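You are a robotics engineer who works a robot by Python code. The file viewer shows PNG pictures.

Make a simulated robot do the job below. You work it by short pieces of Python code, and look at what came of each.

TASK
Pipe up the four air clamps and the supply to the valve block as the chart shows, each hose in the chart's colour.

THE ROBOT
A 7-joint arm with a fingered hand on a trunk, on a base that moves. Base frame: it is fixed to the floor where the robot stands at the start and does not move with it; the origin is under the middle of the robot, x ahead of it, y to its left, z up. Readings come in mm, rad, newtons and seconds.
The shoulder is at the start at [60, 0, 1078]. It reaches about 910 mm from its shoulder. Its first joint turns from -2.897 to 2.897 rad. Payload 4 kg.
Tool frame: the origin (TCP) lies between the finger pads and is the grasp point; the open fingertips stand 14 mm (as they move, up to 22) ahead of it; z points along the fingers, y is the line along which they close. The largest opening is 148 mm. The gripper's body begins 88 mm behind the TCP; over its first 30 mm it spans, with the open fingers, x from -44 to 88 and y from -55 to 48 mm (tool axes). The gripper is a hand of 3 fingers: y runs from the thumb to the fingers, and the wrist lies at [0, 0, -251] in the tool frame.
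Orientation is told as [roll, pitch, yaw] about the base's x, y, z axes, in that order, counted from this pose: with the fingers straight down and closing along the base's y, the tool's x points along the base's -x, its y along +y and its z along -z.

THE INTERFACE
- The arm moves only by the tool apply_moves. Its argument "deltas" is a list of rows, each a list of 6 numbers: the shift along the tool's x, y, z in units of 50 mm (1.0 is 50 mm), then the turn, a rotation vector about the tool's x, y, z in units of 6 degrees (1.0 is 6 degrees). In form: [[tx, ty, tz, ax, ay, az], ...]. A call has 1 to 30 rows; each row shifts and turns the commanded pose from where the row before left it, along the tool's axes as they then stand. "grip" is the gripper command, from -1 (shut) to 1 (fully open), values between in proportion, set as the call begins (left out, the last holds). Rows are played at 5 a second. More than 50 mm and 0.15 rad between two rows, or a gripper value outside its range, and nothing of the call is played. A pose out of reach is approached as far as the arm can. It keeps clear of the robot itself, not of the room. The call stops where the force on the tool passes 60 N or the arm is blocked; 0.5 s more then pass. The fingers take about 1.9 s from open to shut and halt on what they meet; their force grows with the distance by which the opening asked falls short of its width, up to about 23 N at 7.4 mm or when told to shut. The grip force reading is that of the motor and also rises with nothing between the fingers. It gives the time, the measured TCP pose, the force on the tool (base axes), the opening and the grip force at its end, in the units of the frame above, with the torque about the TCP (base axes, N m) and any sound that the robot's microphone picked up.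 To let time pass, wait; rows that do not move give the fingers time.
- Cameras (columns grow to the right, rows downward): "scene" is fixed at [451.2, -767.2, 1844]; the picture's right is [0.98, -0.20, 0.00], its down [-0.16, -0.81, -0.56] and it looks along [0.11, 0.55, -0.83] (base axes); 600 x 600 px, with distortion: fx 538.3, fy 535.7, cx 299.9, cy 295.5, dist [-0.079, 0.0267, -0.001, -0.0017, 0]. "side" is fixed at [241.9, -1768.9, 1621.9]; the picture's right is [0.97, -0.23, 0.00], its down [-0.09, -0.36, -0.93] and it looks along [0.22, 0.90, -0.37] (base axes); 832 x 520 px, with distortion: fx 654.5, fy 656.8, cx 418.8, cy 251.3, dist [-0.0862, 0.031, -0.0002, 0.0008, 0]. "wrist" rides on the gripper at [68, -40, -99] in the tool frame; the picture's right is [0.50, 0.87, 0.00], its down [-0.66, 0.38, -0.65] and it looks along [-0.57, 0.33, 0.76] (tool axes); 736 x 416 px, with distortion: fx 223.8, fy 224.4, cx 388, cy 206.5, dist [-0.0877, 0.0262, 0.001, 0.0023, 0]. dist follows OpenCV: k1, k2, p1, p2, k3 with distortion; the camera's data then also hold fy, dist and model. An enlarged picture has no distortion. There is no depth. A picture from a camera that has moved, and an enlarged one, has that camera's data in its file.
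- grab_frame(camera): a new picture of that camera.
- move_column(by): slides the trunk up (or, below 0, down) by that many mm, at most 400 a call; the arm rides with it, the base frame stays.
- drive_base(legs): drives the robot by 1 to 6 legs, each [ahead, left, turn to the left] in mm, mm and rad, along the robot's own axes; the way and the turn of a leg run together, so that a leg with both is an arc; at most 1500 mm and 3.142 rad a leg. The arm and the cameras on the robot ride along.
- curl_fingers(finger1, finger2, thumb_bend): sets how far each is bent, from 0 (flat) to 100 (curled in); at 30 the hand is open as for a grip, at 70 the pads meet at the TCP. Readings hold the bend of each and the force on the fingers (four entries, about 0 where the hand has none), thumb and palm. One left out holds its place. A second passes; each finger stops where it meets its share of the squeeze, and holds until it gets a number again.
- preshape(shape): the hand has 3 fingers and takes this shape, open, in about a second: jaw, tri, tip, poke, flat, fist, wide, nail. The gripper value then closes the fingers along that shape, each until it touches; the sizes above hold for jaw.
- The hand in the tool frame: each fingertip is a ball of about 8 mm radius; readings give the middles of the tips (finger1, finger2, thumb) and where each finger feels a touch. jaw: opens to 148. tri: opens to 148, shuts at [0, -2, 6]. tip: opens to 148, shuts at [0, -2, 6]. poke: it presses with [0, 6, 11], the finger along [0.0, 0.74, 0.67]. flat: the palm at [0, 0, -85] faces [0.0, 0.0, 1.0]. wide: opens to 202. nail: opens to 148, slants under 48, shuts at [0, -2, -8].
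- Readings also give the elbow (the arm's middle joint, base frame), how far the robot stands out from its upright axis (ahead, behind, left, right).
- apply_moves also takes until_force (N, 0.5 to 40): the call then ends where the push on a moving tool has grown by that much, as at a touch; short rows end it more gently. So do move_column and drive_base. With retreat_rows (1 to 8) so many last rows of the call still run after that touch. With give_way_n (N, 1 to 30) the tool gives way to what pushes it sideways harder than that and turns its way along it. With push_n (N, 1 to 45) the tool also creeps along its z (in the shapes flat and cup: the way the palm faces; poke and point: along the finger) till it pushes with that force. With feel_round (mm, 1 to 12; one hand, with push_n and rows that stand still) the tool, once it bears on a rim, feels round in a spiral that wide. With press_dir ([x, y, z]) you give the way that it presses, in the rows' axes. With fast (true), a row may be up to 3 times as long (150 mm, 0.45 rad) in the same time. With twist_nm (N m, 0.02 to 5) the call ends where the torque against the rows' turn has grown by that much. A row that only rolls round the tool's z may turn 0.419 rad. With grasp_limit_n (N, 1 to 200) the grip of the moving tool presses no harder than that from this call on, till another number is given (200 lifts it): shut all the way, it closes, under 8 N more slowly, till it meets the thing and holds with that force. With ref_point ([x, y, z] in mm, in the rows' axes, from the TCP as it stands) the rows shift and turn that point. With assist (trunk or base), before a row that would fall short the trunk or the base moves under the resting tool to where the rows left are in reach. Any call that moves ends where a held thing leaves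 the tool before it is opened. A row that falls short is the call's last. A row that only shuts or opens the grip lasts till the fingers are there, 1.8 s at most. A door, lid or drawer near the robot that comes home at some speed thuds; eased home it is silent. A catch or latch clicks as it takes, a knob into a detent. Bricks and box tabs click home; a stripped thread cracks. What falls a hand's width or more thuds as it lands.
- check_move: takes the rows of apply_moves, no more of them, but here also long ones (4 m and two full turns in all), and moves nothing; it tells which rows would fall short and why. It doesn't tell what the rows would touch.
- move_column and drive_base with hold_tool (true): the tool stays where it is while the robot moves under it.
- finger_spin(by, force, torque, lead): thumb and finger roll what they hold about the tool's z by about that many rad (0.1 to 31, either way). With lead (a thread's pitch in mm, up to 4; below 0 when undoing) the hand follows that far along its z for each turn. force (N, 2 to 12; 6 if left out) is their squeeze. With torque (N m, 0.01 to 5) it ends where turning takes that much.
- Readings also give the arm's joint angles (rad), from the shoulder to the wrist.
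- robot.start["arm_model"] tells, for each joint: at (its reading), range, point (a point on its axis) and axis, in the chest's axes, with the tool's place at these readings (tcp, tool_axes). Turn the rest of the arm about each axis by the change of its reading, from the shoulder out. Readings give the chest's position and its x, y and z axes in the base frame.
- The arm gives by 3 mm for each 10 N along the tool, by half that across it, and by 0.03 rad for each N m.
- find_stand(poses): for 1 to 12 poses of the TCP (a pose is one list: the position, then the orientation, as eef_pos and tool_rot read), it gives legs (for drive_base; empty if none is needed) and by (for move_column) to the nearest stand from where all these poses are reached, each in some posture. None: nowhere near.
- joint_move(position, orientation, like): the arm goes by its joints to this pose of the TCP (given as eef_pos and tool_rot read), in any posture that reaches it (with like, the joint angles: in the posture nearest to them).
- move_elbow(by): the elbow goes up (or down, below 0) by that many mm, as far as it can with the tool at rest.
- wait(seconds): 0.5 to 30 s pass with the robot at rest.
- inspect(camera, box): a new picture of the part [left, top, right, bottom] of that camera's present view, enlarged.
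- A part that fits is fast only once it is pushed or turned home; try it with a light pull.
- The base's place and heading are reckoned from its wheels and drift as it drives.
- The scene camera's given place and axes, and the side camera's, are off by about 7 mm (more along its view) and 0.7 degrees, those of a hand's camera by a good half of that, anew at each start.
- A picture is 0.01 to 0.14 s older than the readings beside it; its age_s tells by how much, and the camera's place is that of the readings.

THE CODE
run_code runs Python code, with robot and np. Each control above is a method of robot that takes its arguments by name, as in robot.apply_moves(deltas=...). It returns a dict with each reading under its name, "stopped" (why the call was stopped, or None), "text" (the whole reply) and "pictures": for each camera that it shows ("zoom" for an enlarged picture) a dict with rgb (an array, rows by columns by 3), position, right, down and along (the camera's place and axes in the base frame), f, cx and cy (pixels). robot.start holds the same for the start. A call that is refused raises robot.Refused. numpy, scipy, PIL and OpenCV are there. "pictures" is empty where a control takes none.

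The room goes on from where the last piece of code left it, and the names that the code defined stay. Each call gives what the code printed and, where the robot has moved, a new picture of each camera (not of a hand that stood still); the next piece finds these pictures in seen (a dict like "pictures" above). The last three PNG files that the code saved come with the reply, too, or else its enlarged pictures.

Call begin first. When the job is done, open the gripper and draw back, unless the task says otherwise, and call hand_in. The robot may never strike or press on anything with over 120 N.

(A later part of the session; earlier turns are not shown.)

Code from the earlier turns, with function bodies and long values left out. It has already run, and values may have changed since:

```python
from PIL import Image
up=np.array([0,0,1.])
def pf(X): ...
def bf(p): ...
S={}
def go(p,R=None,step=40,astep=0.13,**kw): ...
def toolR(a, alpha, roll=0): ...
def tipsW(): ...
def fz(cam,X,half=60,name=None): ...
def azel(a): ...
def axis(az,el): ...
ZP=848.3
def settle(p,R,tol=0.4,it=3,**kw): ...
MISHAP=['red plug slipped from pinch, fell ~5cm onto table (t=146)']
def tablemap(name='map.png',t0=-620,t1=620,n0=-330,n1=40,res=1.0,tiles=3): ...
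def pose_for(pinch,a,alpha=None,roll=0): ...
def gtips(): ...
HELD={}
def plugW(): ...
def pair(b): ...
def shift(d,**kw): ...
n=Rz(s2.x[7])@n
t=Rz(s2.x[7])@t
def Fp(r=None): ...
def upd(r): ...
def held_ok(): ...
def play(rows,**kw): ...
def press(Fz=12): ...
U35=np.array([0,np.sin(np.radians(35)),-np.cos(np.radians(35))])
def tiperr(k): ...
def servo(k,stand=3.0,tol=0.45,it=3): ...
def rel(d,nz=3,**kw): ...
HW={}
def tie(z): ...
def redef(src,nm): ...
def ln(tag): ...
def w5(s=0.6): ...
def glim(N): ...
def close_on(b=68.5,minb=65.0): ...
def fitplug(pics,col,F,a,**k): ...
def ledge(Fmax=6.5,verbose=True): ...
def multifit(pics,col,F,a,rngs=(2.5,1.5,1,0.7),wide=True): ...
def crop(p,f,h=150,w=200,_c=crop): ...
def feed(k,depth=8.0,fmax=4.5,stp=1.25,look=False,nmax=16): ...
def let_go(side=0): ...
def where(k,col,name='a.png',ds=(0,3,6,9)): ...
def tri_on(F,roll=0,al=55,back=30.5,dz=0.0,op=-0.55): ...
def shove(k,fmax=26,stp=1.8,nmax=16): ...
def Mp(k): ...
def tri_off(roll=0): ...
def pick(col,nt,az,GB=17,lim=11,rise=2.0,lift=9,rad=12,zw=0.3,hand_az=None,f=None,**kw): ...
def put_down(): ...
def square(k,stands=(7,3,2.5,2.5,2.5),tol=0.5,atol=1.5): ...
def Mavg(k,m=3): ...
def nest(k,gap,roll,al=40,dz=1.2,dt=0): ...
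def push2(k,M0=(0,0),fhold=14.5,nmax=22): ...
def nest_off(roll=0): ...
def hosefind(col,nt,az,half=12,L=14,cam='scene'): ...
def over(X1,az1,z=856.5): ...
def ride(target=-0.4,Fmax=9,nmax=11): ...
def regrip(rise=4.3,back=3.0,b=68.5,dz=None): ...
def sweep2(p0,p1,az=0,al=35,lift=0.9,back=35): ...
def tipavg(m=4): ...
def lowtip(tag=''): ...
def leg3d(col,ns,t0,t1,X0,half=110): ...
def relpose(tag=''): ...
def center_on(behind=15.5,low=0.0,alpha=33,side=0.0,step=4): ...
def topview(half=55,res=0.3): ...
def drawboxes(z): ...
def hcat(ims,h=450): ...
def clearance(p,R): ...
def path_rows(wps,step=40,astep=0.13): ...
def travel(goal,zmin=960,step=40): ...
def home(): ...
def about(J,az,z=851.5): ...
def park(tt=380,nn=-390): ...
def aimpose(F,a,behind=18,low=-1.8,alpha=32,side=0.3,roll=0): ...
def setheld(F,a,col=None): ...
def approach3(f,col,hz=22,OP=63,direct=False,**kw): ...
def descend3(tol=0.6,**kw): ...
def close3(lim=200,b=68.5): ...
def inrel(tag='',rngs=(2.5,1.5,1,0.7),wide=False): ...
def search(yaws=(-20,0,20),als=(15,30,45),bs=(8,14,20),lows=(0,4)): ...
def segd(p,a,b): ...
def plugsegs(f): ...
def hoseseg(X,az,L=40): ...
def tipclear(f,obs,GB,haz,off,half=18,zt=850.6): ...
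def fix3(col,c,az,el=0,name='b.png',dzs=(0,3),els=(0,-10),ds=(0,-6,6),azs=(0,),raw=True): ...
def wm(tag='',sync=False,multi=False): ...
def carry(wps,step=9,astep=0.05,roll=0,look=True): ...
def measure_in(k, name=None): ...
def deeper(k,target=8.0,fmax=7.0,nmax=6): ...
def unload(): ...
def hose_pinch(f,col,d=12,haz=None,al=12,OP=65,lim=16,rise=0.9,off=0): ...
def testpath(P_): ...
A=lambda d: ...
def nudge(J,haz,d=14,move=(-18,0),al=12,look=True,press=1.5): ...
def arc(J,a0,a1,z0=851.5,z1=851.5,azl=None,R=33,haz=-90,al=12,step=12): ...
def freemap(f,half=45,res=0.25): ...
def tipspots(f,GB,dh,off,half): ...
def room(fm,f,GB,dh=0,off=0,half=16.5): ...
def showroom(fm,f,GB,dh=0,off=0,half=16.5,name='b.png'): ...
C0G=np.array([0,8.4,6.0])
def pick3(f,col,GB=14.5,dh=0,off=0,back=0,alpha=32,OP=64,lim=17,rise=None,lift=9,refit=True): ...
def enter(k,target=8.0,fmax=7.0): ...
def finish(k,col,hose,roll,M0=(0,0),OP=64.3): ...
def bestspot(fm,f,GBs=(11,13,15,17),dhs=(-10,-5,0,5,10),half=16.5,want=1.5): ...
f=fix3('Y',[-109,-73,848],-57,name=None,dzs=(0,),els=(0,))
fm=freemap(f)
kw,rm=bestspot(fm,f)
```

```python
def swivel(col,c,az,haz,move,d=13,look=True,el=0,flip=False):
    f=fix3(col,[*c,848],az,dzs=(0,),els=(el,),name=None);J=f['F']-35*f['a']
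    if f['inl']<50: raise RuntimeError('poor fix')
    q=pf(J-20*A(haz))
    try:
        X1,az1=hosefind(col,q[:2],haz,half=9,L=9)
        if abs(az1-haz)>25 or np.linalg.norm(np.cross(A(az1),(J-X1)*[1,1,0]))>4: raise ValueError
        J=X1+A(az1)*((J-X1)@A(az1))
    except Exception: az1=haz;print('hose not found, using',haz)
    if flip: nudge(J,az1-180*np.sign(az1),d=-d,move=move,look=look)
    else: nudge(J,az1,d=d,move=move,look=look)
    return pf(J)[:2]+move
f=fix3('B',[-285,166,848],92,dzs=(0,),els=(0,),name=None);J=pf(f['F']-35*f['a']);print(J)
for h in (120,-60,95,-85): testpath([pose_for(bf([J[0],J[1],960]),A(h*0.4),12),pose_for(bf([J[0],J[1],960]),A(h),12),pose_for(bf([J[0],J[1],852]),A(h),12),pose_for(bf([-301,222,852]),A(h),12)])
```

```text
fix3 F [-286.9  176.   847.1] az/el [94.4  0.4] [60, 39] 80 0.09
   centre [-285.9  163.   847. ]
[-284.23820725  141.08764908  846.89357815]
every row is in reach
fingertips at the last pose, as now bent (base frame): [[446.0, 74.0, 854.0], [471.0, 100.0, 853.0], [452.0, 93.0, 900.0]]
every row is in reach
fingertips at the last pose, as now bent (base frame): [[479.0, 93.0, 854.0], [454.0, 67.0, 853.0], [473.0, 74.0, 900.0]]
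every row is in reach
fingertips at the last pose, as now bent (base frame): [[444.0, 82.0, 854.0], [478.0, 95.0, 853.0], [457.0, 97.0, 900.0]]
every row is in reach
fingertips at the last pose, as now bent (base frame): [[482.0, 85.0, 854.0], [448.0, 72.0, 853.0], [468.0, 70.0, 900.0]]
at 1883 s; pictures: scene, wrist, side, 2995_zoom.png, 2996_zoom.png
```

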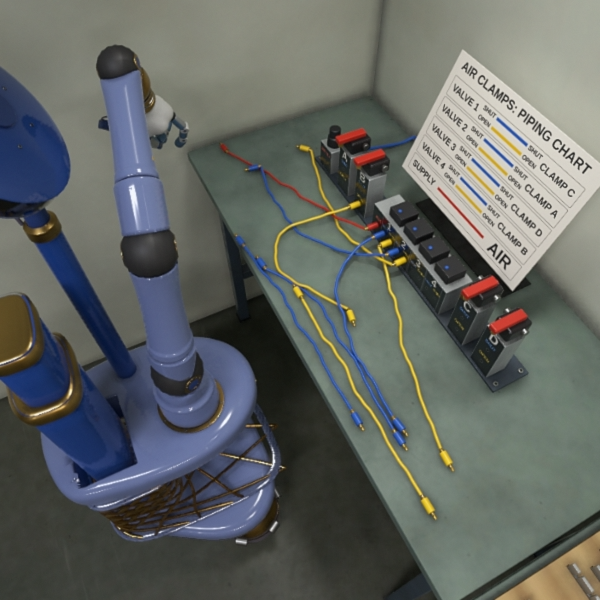

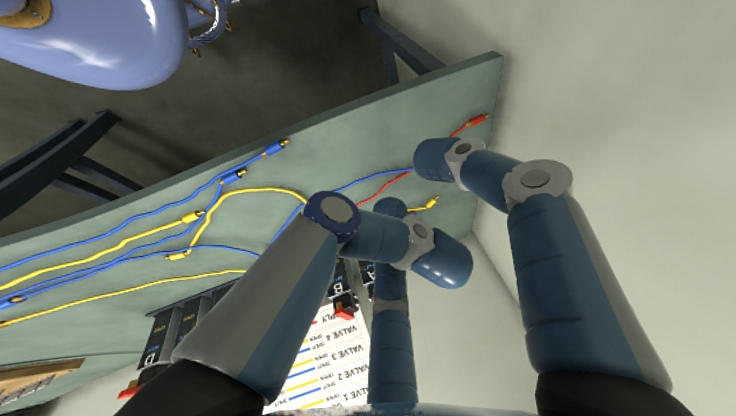

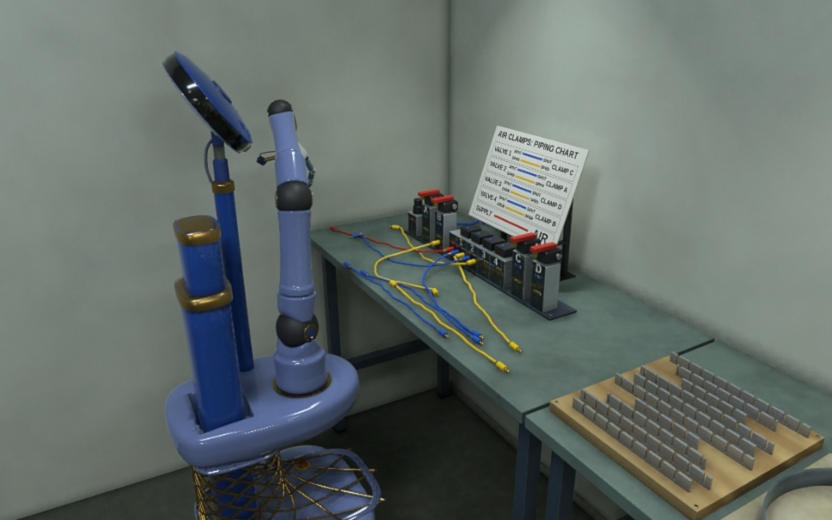

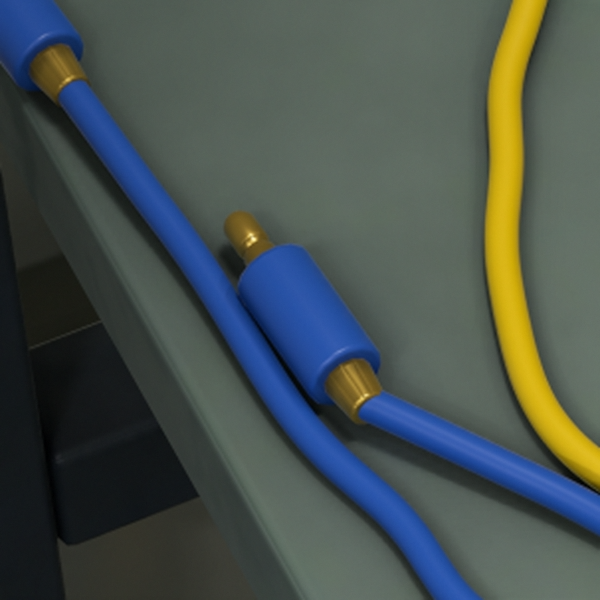

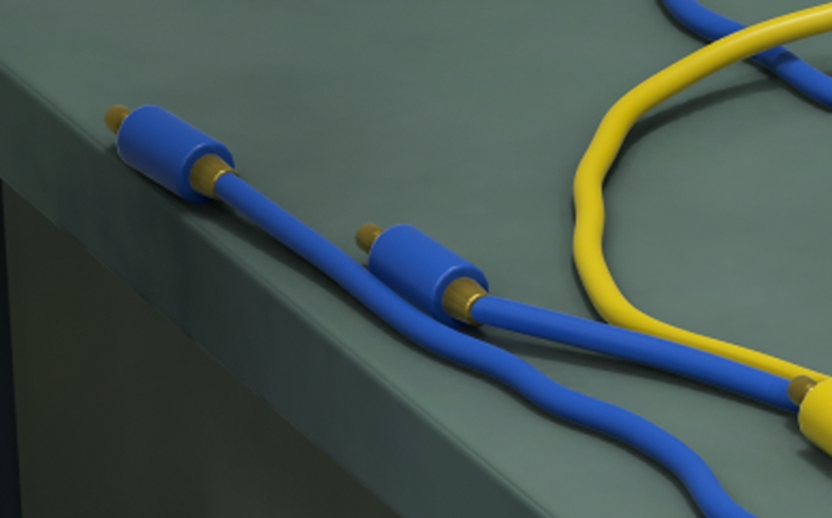

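```python
J4=swivel('B',(-304,254),96,96,(30,0),d=18)
park();Image.fromarray(fz('scene',bf([-265,190,848]),85)['rgb']).save('b.png')
```

```text
fix3 F [-305.4  262.1  847.1] az/el [96.5  0.5] [65, 54] 101 0.1
   centre [-303.9  249.2  847. ]
hose at [-298.9  207.5  844.2] az 95.4 9 res 0.03
down [[-306.6, 210.3, 851.7], [-292.7, 211.0, 850.5]] [-0.2  0.   1. ] stopped in row 15: t
at 1902 s; pictures: scene, wrist, side, a.png, b.png
```

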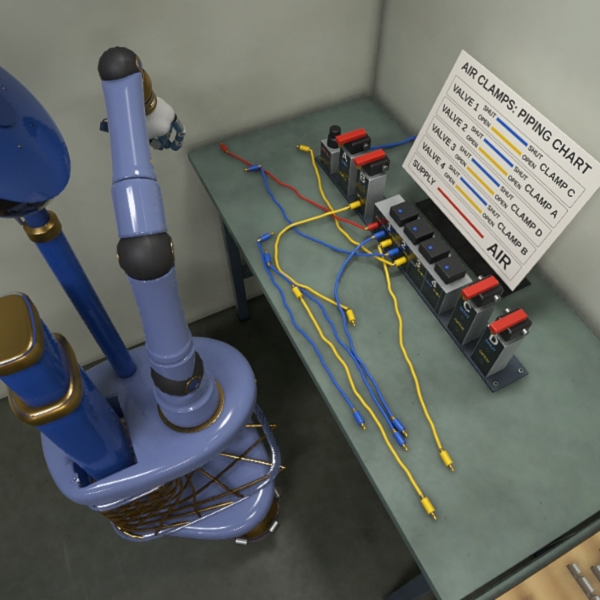

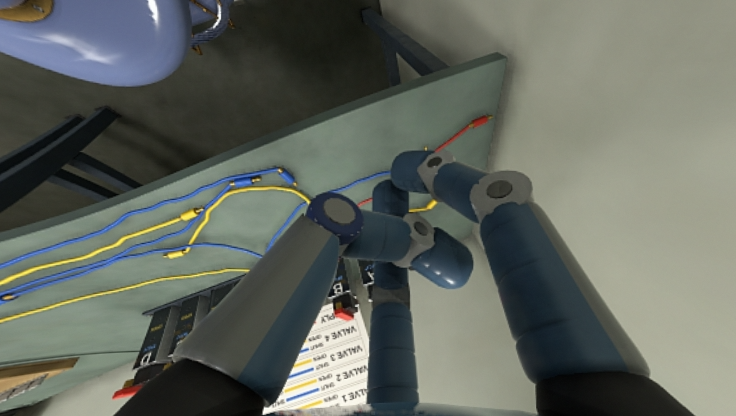

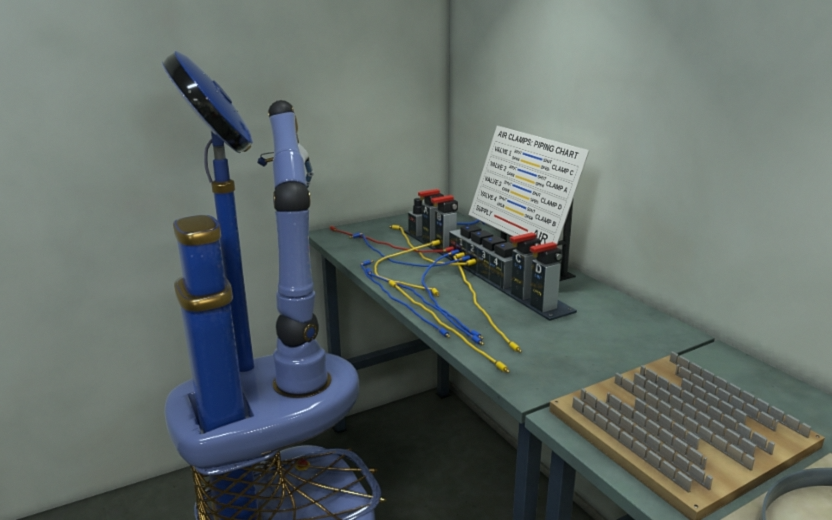

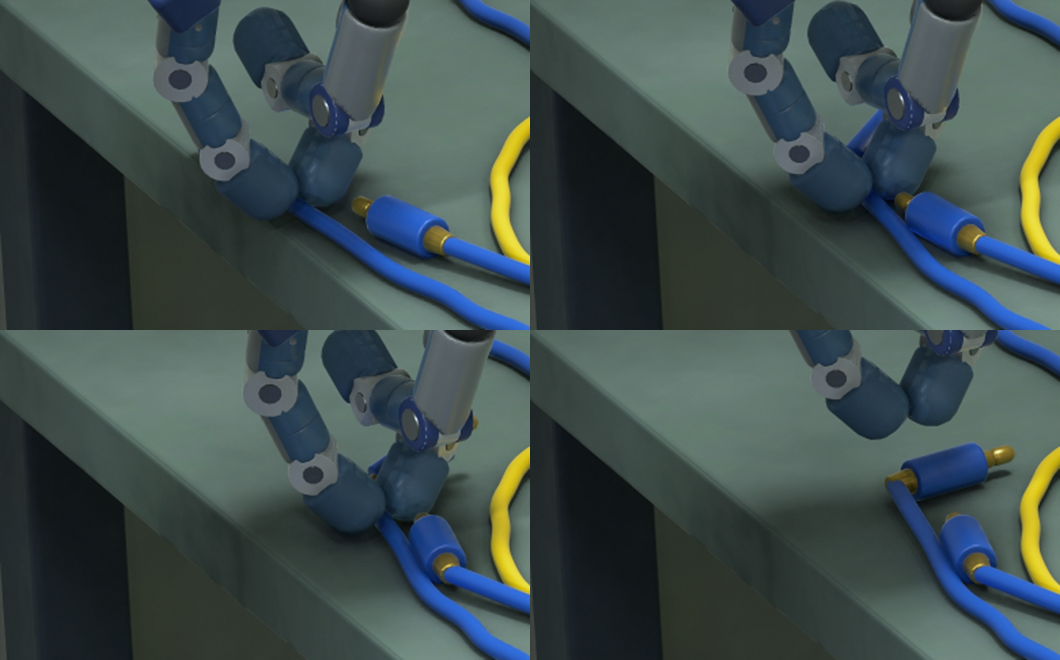

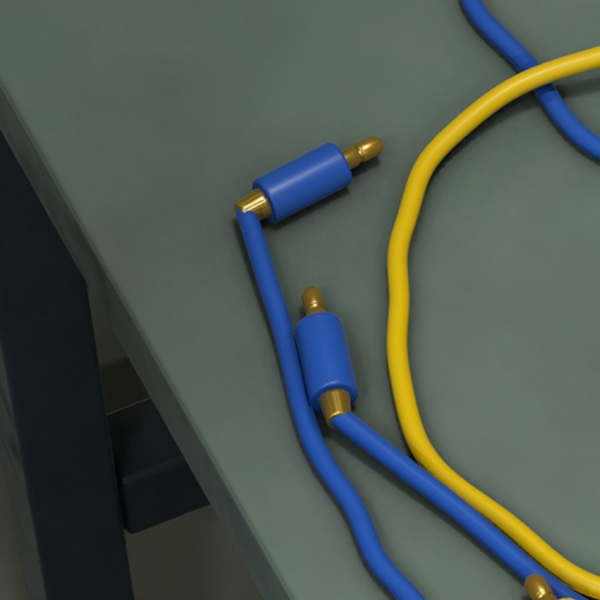

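```python
J3=swivel('B',(-268,160),72,122,(12,5),d=12)
park();f=fix3('B',[J3[0]+20,J3[1]+8,850],25,dzs=(0,),els=(0,12),name=None);fm=freemap(f);kw,rm=bestspot(fm,f)
```

```text
fix3 F [-264.7  181.3  847.2] az/el [75.6  0.5] [58, 38] 68 0.15
   centre [-268.   168.8  847.1]
hose at [-264.2  129.7  844.2] az 110.0 9 res 0.09
down [[-273.5, 134.8, 853.0], [-260.2, 139.0, 852.1]] [-0.2 -0.1  1.2] stopped in row 13: t
fix3 F [-240.9  154.3  853.2] az/el [-32.8  -2.5] [11, 11] 15 0.14
   centre [-251.8  161.4  853.7]
spot GB 13 dh 0 off 0 room [-6.7, -6.7] axis z 853.7
at 1920 s; pictures: scene, wrist, side, a.png, b.png
```

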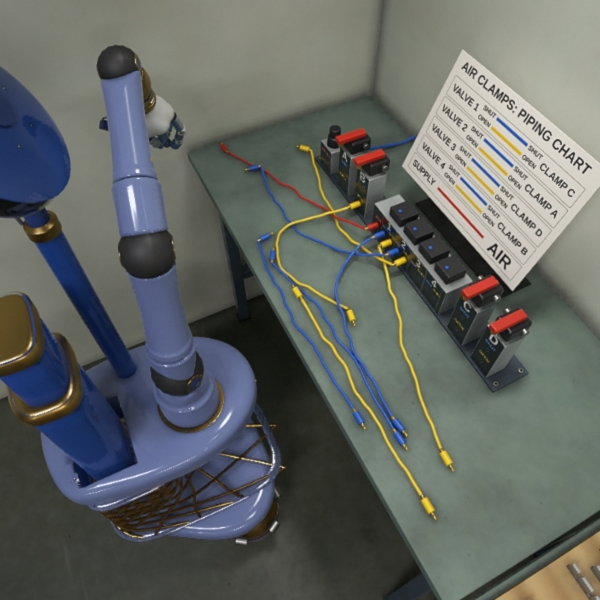

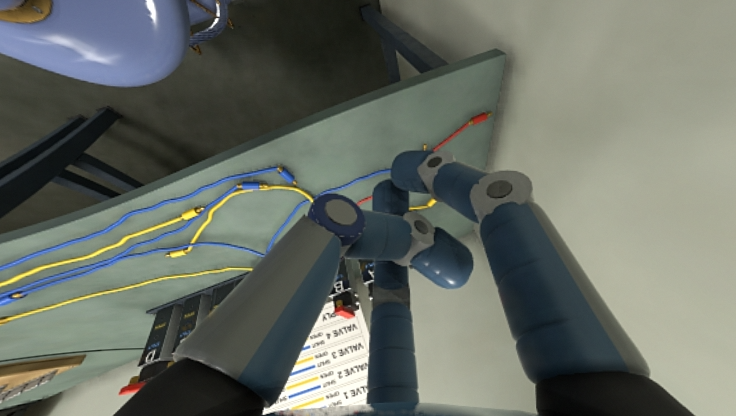

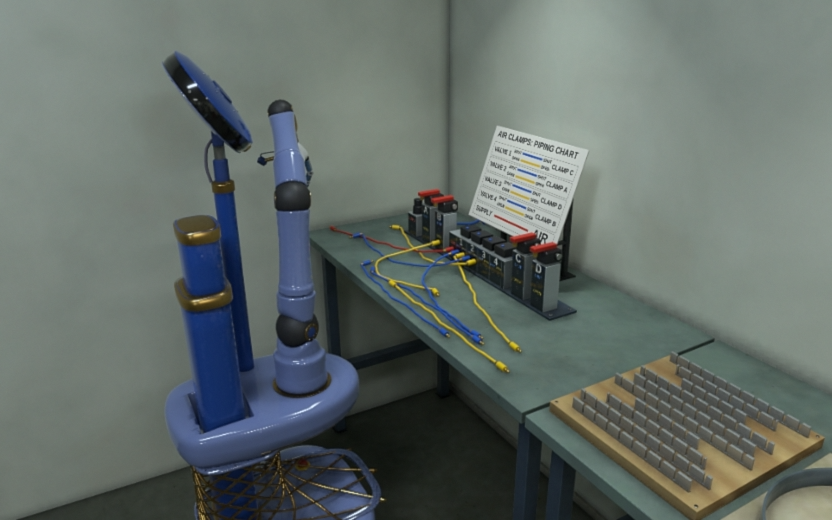

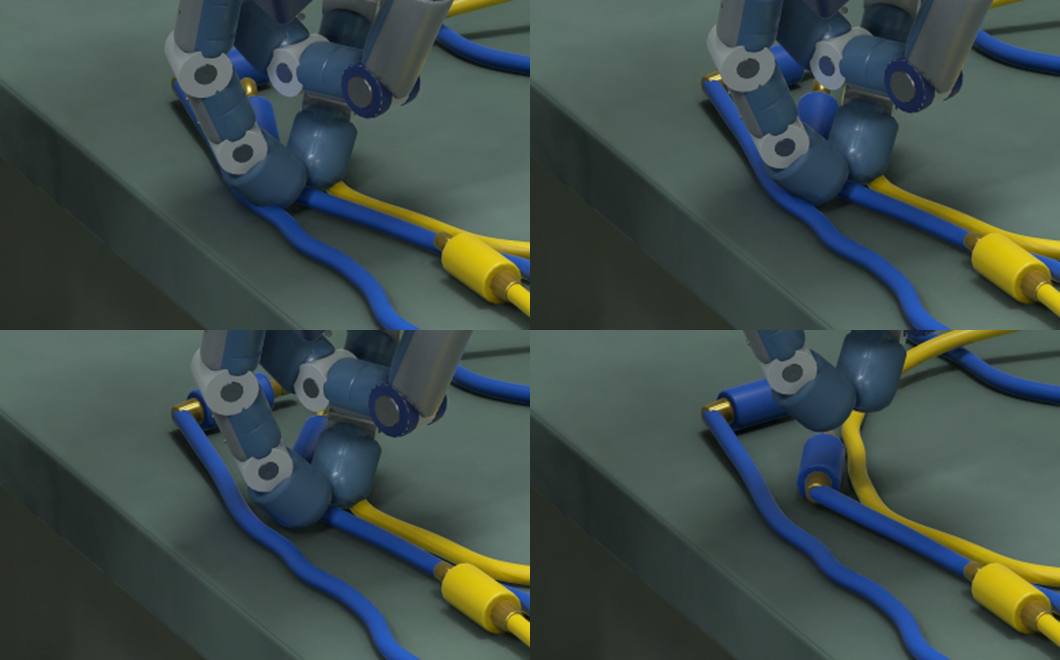

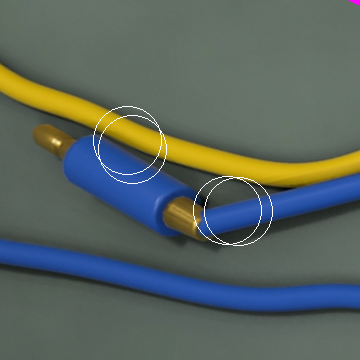

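```python
f=fix3('B',[-254,170,848],60,dzs=(0,),els=(0,),name=None);J=f['F']-35*f['a'];print(pf(J))
X1,az1=hosefind('B',pf(J-18*A(108))[:2],108,half=8,L=8);J=X1+A(az1)*((J-X1)@A(az1))
nudge(J+np.cross(up,A(az1))*3.5,az1,d=11,move=(24,4),press=2.5)
park();Image.fromarray(fz('scene',bf([-245,160,848]),75)['rgb']).save('b.png')
```

```text
fix3 F [-247.8  182.1  848.2] az/el [60.2  0.1] [60, 40] 68 0.16
   centre [-254.3  170.8  848.1]
[-265.21664238  151.6943299   848.08676882]
hose at [-257.6  135.2  844.2] az 103.6 8 res 0.07
down [[-270.7, 139.2, 855.1], [-257.1, 141.9, 854.1]] [0.  0.  1.8] stopped in row 11: t
at 1939 s; pictures: scene, wrist, side, a.png, b.png
```

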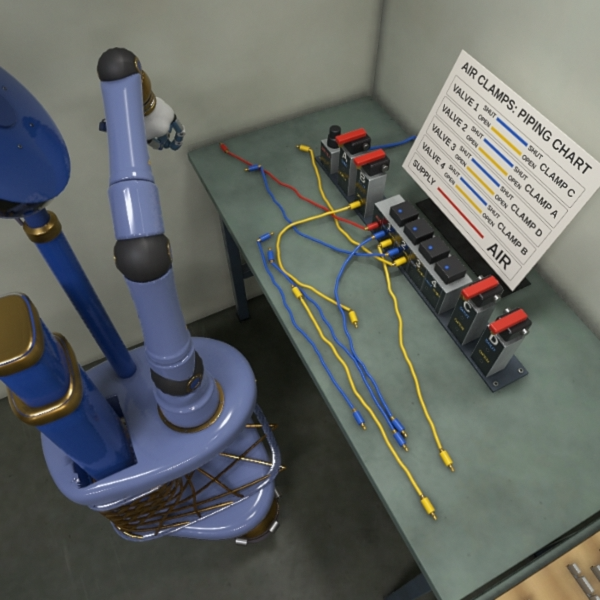

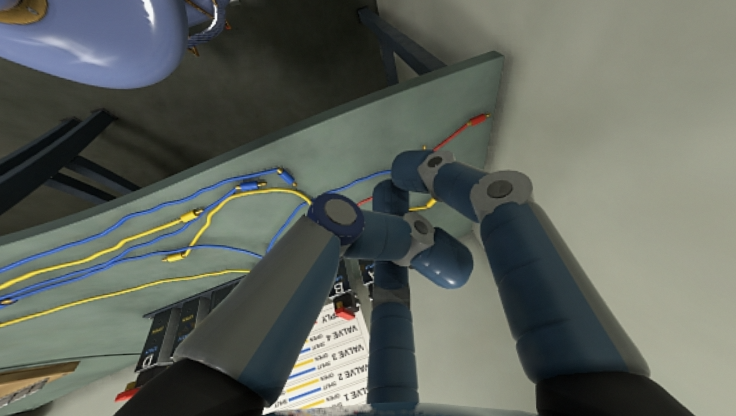

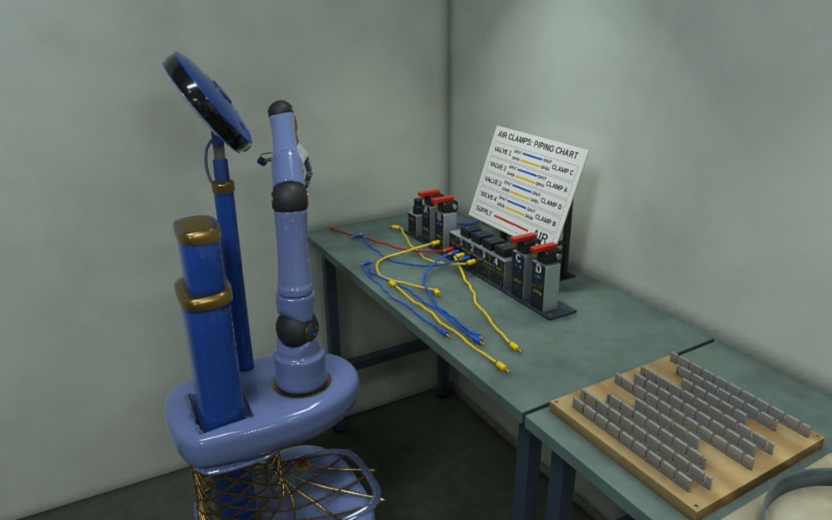

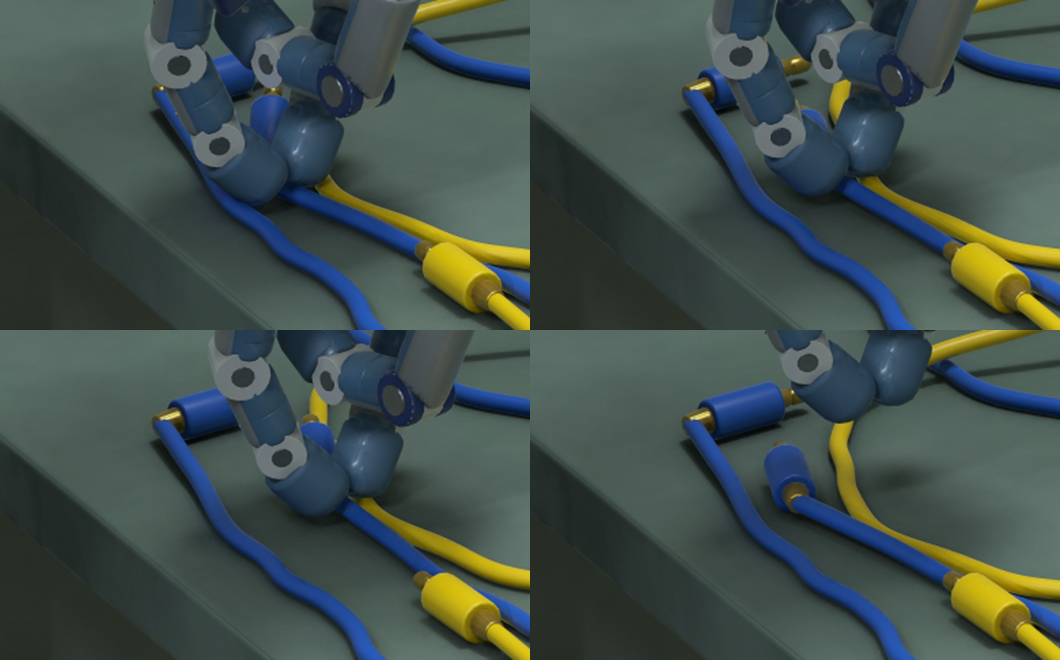

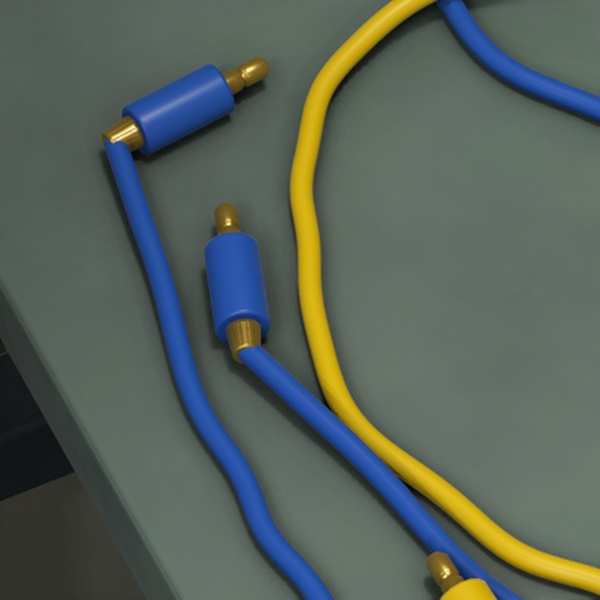

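```python
def touch(mx=12,F=2.0):
    r=upd(robot.apply_moves(deltas=path_rows([(S['p']-up*mx,None)],step=1.0),until_force=F));w5(0.5)
    T=pf(tipsW()[:2]);print('touch',T.round(1).tolist(),Fp().round(1),(r['stopped'] or 'NO TOUCH')[:20]);return T[:,2]
def pick3(f,col,GB=14.5,dh=0,off=0,back=0,alpha=32,OP=64,lim=17,rise=None,lift=9,refit=True,OP0=None):
    def pose(F,a,z=None):
        az,el=azel(a);lean=np.clip(alpha+np.degrees(el),5,44);ah=axis(az+np.radians(dh),0);G=toolR(ah,lean);c=F-GB*a
        c=c*[1,1,0]+up*max(c[2],850.8);return c-G@C0G,G,ah,lean
    glim(lim);pair(OP0 or OP);F,a=f['F'],f['a'];p,G,ah,lean=pose(F,a)
    if np.linalg.norm(p+up*22-S['p'])<30 and S['p'][2]>ZP+18: go(p+up*22,G,step=10)
    else: travel((p+up*22,G))
    w5(0.5);setheld(F,a,col)
    if refit:
        o=inrel('above',rngs=(3,2,1.2,0.8));F2,a2=plugW();d=(F2-13*a2)-(F-13*a);print('   refit d',(d@np.stack([n,t,up],1)).round(1),np.degrees(np.array(azel(a2))-azel(a)).round(1))
        if o['inl']>=30 and np.linalg.norm(d)<5: F=F+0.7*d*[1,1,0]
        p,G,ah,lean=pose(F,a)
    s_=np.cross(up,ah);d=off*s_-back*ah;h=8 if (off or back) else 5
    go(p+d+up*14,G,step=10);settle(p+d+up*h,G,tol=0.7,it=2);z=touch(8+h)
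    if OP0:
        if z.mean()>851.8: z=touch(4,3.0)
        pair((OP0+OP)/2);rel(-up*0.7,nz=1);pair(OP);z=touch(5)
    if z.mean()>853.2: raise RuntimeError('tips stopped high')
    zc=(F-GB*a)[2];sl=np.sin(np.radians(lean));rs=max(0.5+2.2*sl,zc-850.4+1.6*sl) if rise is None else rise
    if abs(back)>3: shift(up*0.6);shift(-d,step=3);shift(up*(rs-0.6))
    else:
        shift(up*rs)
        if off or back: shift(-d,step=3)
    setheld(F,a);r=pair(68.5);g=gtips();print('rise %.1f'%rs,'bend',r['bend'][:2],'ff',r['finger forces'][:2],'gap %.1f'%np.linalg.norm(g[0]-g[1]),'F',Fp().round(1))
    if min(r['finger forces'][:2])<1.5: raise RuntimeError('no hold')
    S['holding']=True;al=np.arctan2(HELD['a'][2],HELD['a'][1]);ah_=np.array([0.4*HELD['a'][0],np.cos(al),np.sin(al)]);ah_/=np.linalg.norm(ah_)
    HELD.update(F=g[:2].mean(0)+GB*ah_-1.5*U35,a=ah_);HW.clear()
    rel(up*lift,step=3,nz=1);wm('held',multi=True,sync=True)
    if min(S['r']['finger forces'][:2])<1.2: raise RuntimeError('lost')
f=fix3('B',[-256,172,848],68,dzs=(0,),els=(0,),name=None);fm=freemap(f);showroom(fm,f,-9,0,0,12.2);print(room(fm,f,-9,0,0,12.2),room(fm,f,13))
pick3(f,'B',GB=13,back=-22,OP0=66.5,OP=63.8,alpha=32);Image.fromarray(S['ov']).save('a.png')
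```

```text
fix3 F [-253.9  184.5  847.4] az/el [72.2  0.3] [61, 48] 90 0.12
   centre [-257.9  172.1  847.4]
[-3.2, -4.1] [-6.7, -6.7]
   above inl 72 [46, 47, 0] behind 16.5 side -0.2 low 23.4 yaw 0.3 alpha 31.5
   refit d [-0.7 -1.1  1.9] [0.4 0.3]
touch [[-264.5, 196.4, 852.6], [-240.1, 187.2, 852.5]] [-0.6 -0.6  1. ] stopped in row 11: t
touch [[-264.3, 196.3, 852.2], [-239.9, 187.1, 852.1]] [-0.  -0.4  1.5] stopped in row 3: th
touch [[-267.5, 198.3, 851.9], [-234.2, 186.5, 852.0]] [-0.  -0.3  1.5] stopped in row 3: th
rise 1.7 bend [67.0, 67.0] ff [6.8, 6.8] gap 25.0 F [0.2 0.6 0.9]
held behind 7.5 above 2.6 yaw -2.2 alpha 33.3 inl 34 c [1. 4. 6.] gap 25.3 ff [6.6, 6.4] F [-0.4  0.1 -0.5]
at 1961 s; pictures: scene, wrist, side, b.png, a.png
```

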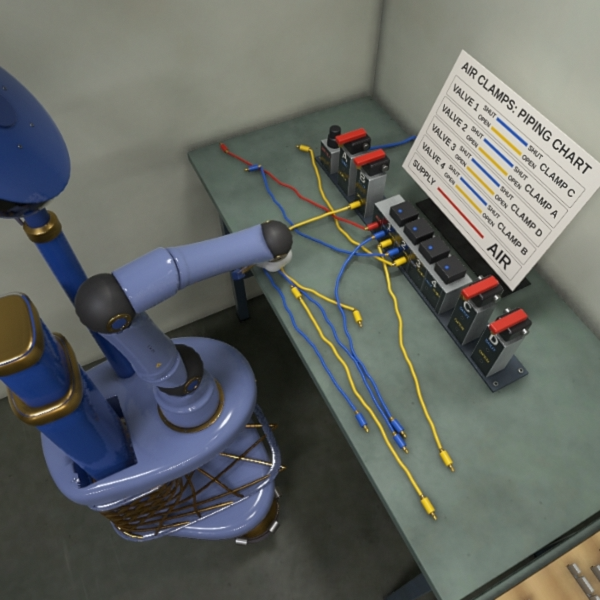

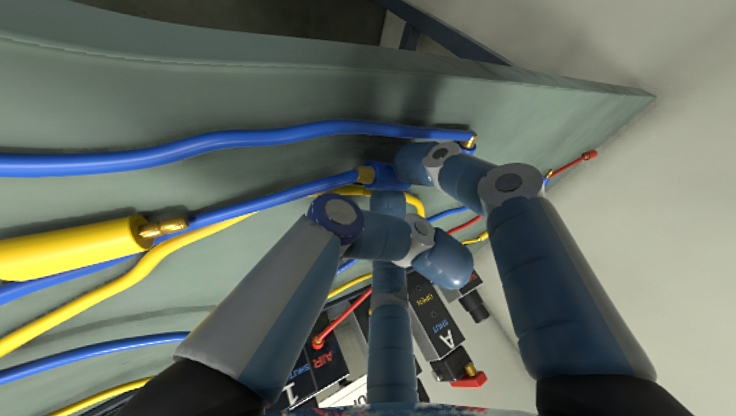

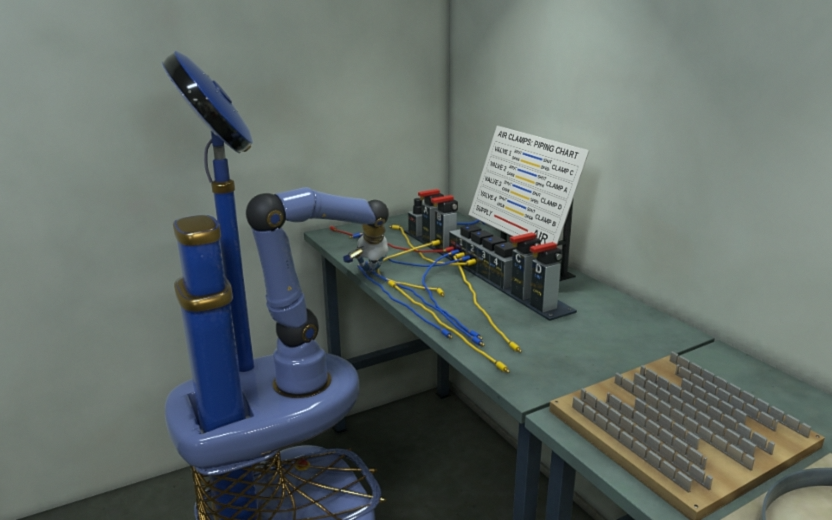

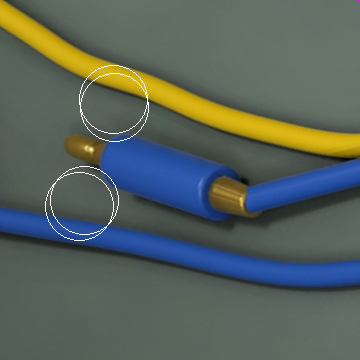

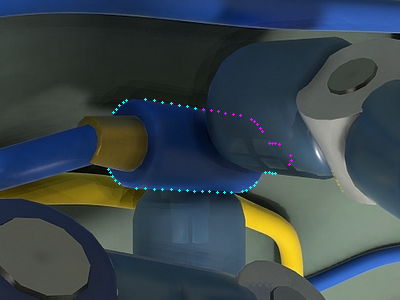

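```python
carry([(-232,160,868,40),(-205,110,876,20),(-190,20,880,15)]);Image.fromarray(robot.grab_frame(camera='side')['pictures']['side']['rgb'][200:420,300:600]).resize((900,660)).save('b.png')
carry([(-150,-15,905,8),(-75,-30,900,0,8),(-42,-30,886,0,12),(-27,-30,884,0,12)])
dep=enter('3S',target=7.3);measure_in('3S','a.png')
```

```text
[-232, 160, 868, 40] behind 7.5 above 3.4 yaw -0.6 alpha 33.5 inl 36 c [-0.  4.  6.] gap 23.8 ff [6.4, 6.3] F [ 0.3 -0.3 -0.9]
[-205, 110, 876, 20] behind 7.7 above 3.7 yaw -0.9 alpha 33.6 inl 34 c [-0.  4.  6.] gap 23.8 ff [6.4, 6.2] F [-0.2  0.4  0.6]
[-190, 20, 880, 15] behind 7.5 above 3.8 yaw 0.4 alpha 33.4 inl 33 c [-0.  4.  6.] gap 23.8 ff [6.3, 5.9] F [-0.2  0.7  0.3]
[-150, -15, 905, 8] behind 7.9 above 4.3 yaw 1.8 alpha 32.7 inl 33 c [-0.  4.  6.] gap 23.8 ff [6.0, 5.9] F [-0.5 -0.1  0. ]
[-75, -30, 900, 0, 8] behind 7.5 above 4.1 yaw 4.7 alpha 30.8 inl 30 c [-0.  4.  6.] gap 23.8 ff [5.9, 5.9] F [-0.  -0.4 -0.1]
[-42, -30, 886, 0, 12] behind 8.7 above 5.0 yaw 6.6 alpha 29.3 inl 29 c [-0.  4.  6.] gap 23.6 ff [5.8, 5.9] F [ 1.  -0.9  0.1]
STOPPED stopped in row 2: the held thing left the tool; the commanded pose is now the measured one
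Traceback (most recent call last):
  File "code218", line 2, in <module>
    carry([(-150,-15,905,8),(-75,-30,900,0,8),(-42,-30,886,0,12),(-27,-30,884,0,12)])
    ~~~~~^^^^^^^^^^^^^^^^^^^^^^^^^^^^^^^^^^^^^^^^^^^^^^^^^^^^^^^^^^^^^^^^^^^^^^^^^^^^
  File "code194", line 24, in carry
    if r['stopped']: raise RuntimeError(r['stopped'])
                     ^^^^^^^^^^^^^^^^^^^^^^^^^^^^^^^^
RuntimeError: stopped in row 2: the held thing left the tool; the commanded pose is now the measured one
at 1975 s; pictures: scene, wrist, side, b.png
```

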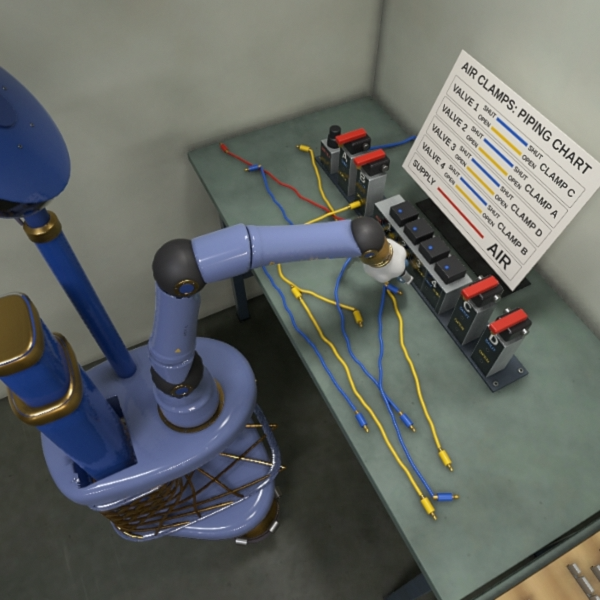

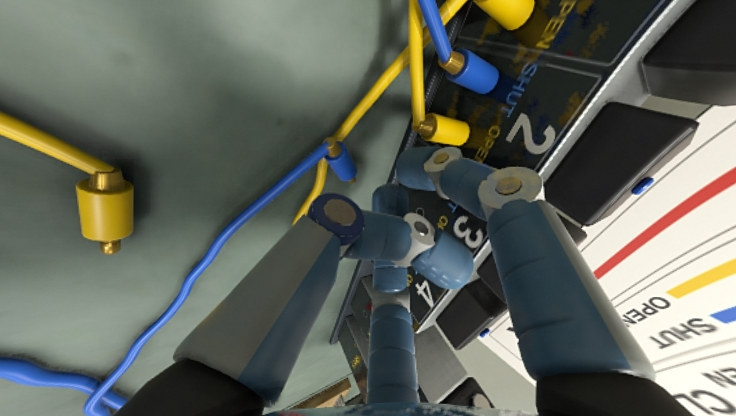

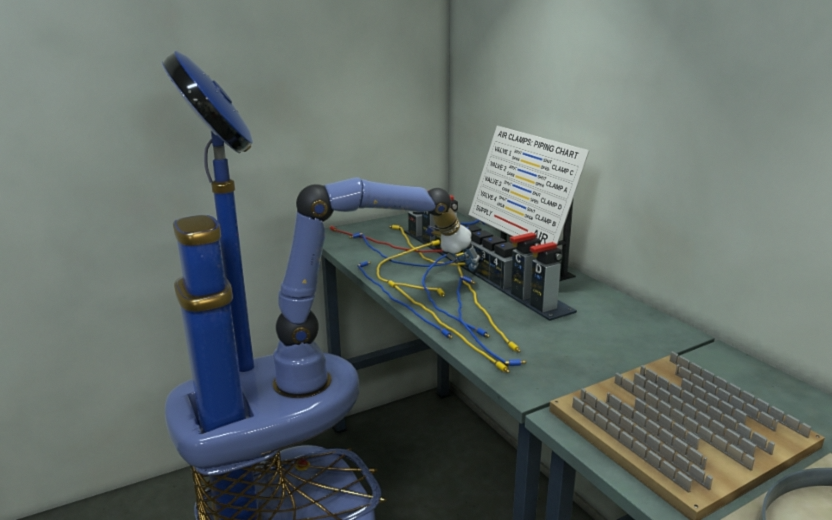

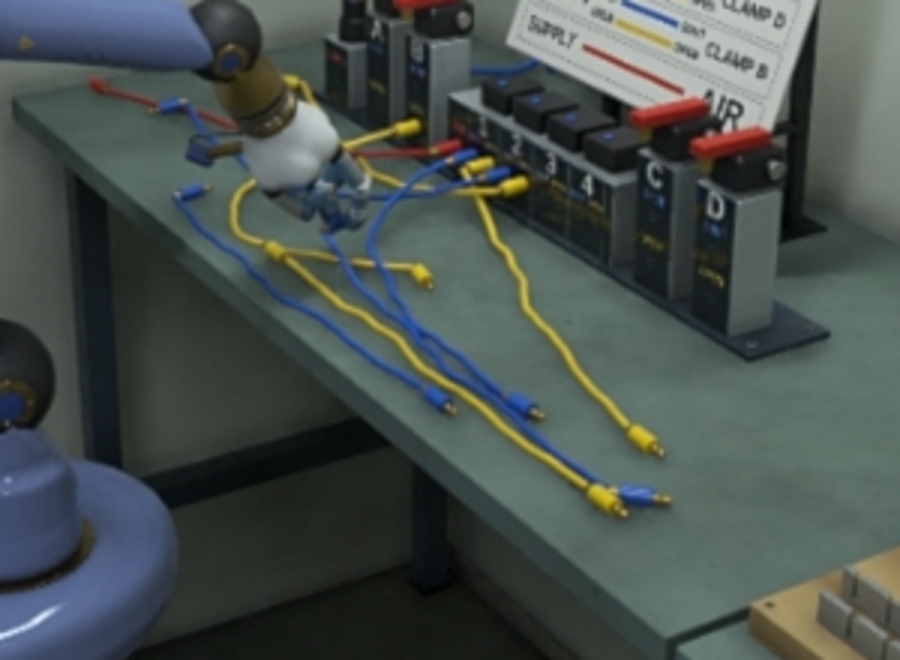

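```python
MISHAP.append('B3.L slipped, fell ~4 cm onto table (t=1975)')
S['holding']=False;pair(63);rel(up*40-n*25,step=15,nz=0);park();_=tablemap()
Image.fromarray(fz('scene',bf([-70,-45,850]),70)['rgb']).save('a.png')
```

```text
at 1981 s; pictures: scene, wrist, side, map.png, a.png
```

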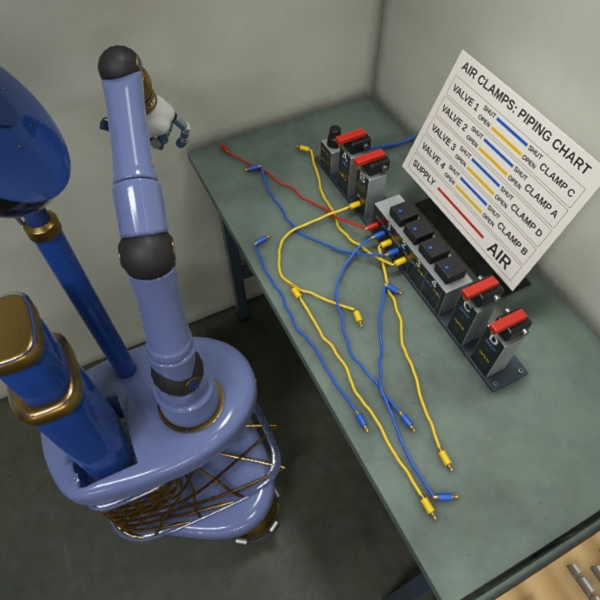

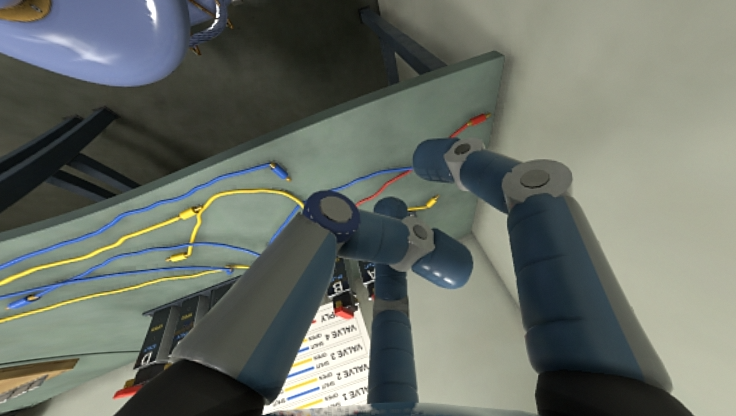

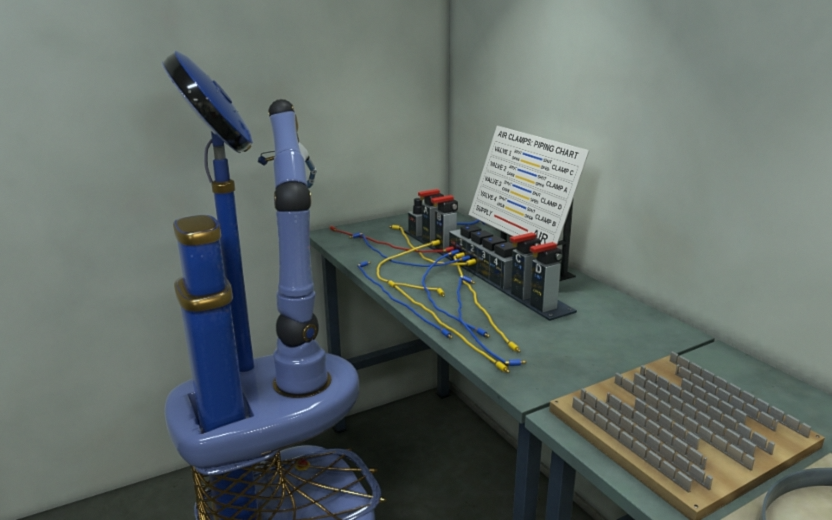

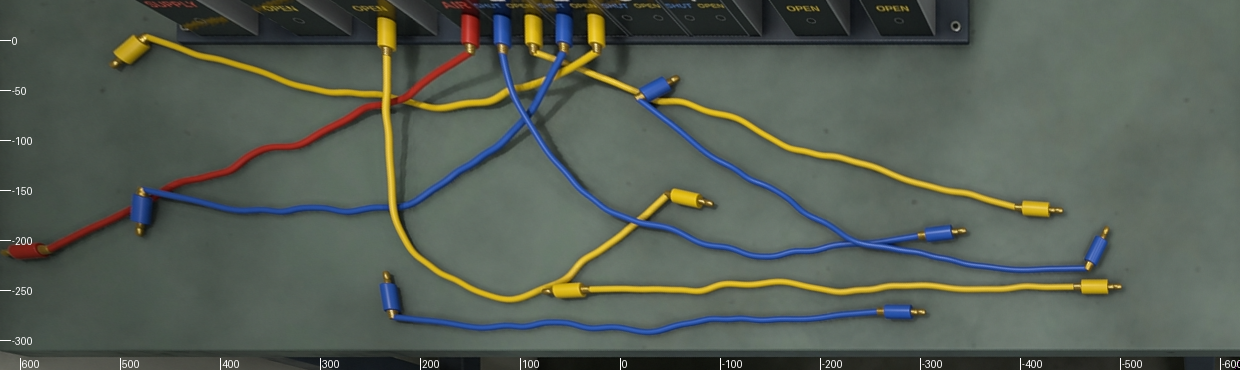

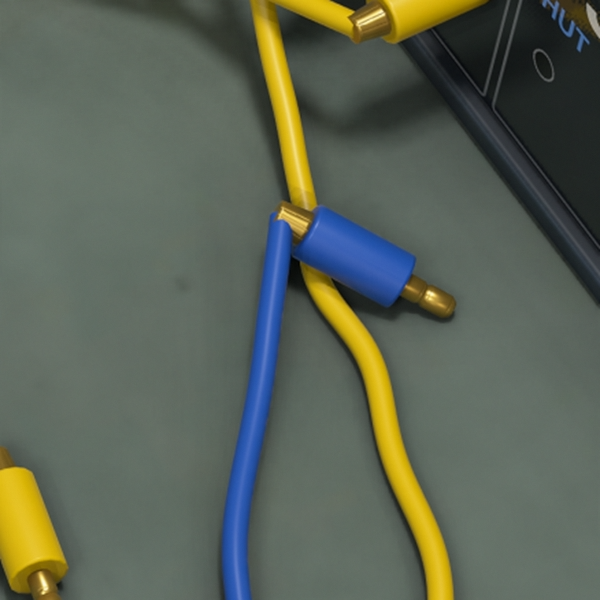

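```python
f=fix3('B',[-50,-37,851],-58,dzs=(0,),els=(-8,-15),name=None);J=pf(f['F']-35*f['a']);az0=np.degrees(azel(f['a'])[0]);print(J)
arc(J,az0-22,-32,z0=851.8,z1=851.8,R=44,haz=-5,al=33,step=6)
park();f=fix3('B',[J[0]+22,J[1]-4,851],-10,dzs=(0,),els=(-8,-15),name='a.png');fm=freemap(f);kw,rm=bestspot(fm,f)
```

```text
fix3 F [-44.5 -48.2 847.5] az/el [-48.2 -19. ] [65, 65] 115 0.05
   centre [-52.7 -39.  851.7]
[-66.54779741 -23.49579901 858.86905683]
start [-52.9 -66.8 852.6] 
end [-28.7 -46.1 852.6] 
fix3 F [-29.7 -22.5 847.3] az/el [ 13.2 -17.4] [59, 54] 100 0.07
   centre [-41.8 -25.4 851.2]
spot GB 11 dh -10 off 0 room [-3.2, 8.7] axis z 850.6
at 1995 s; pictures: scene, wrist, side, a.png, b.png
```

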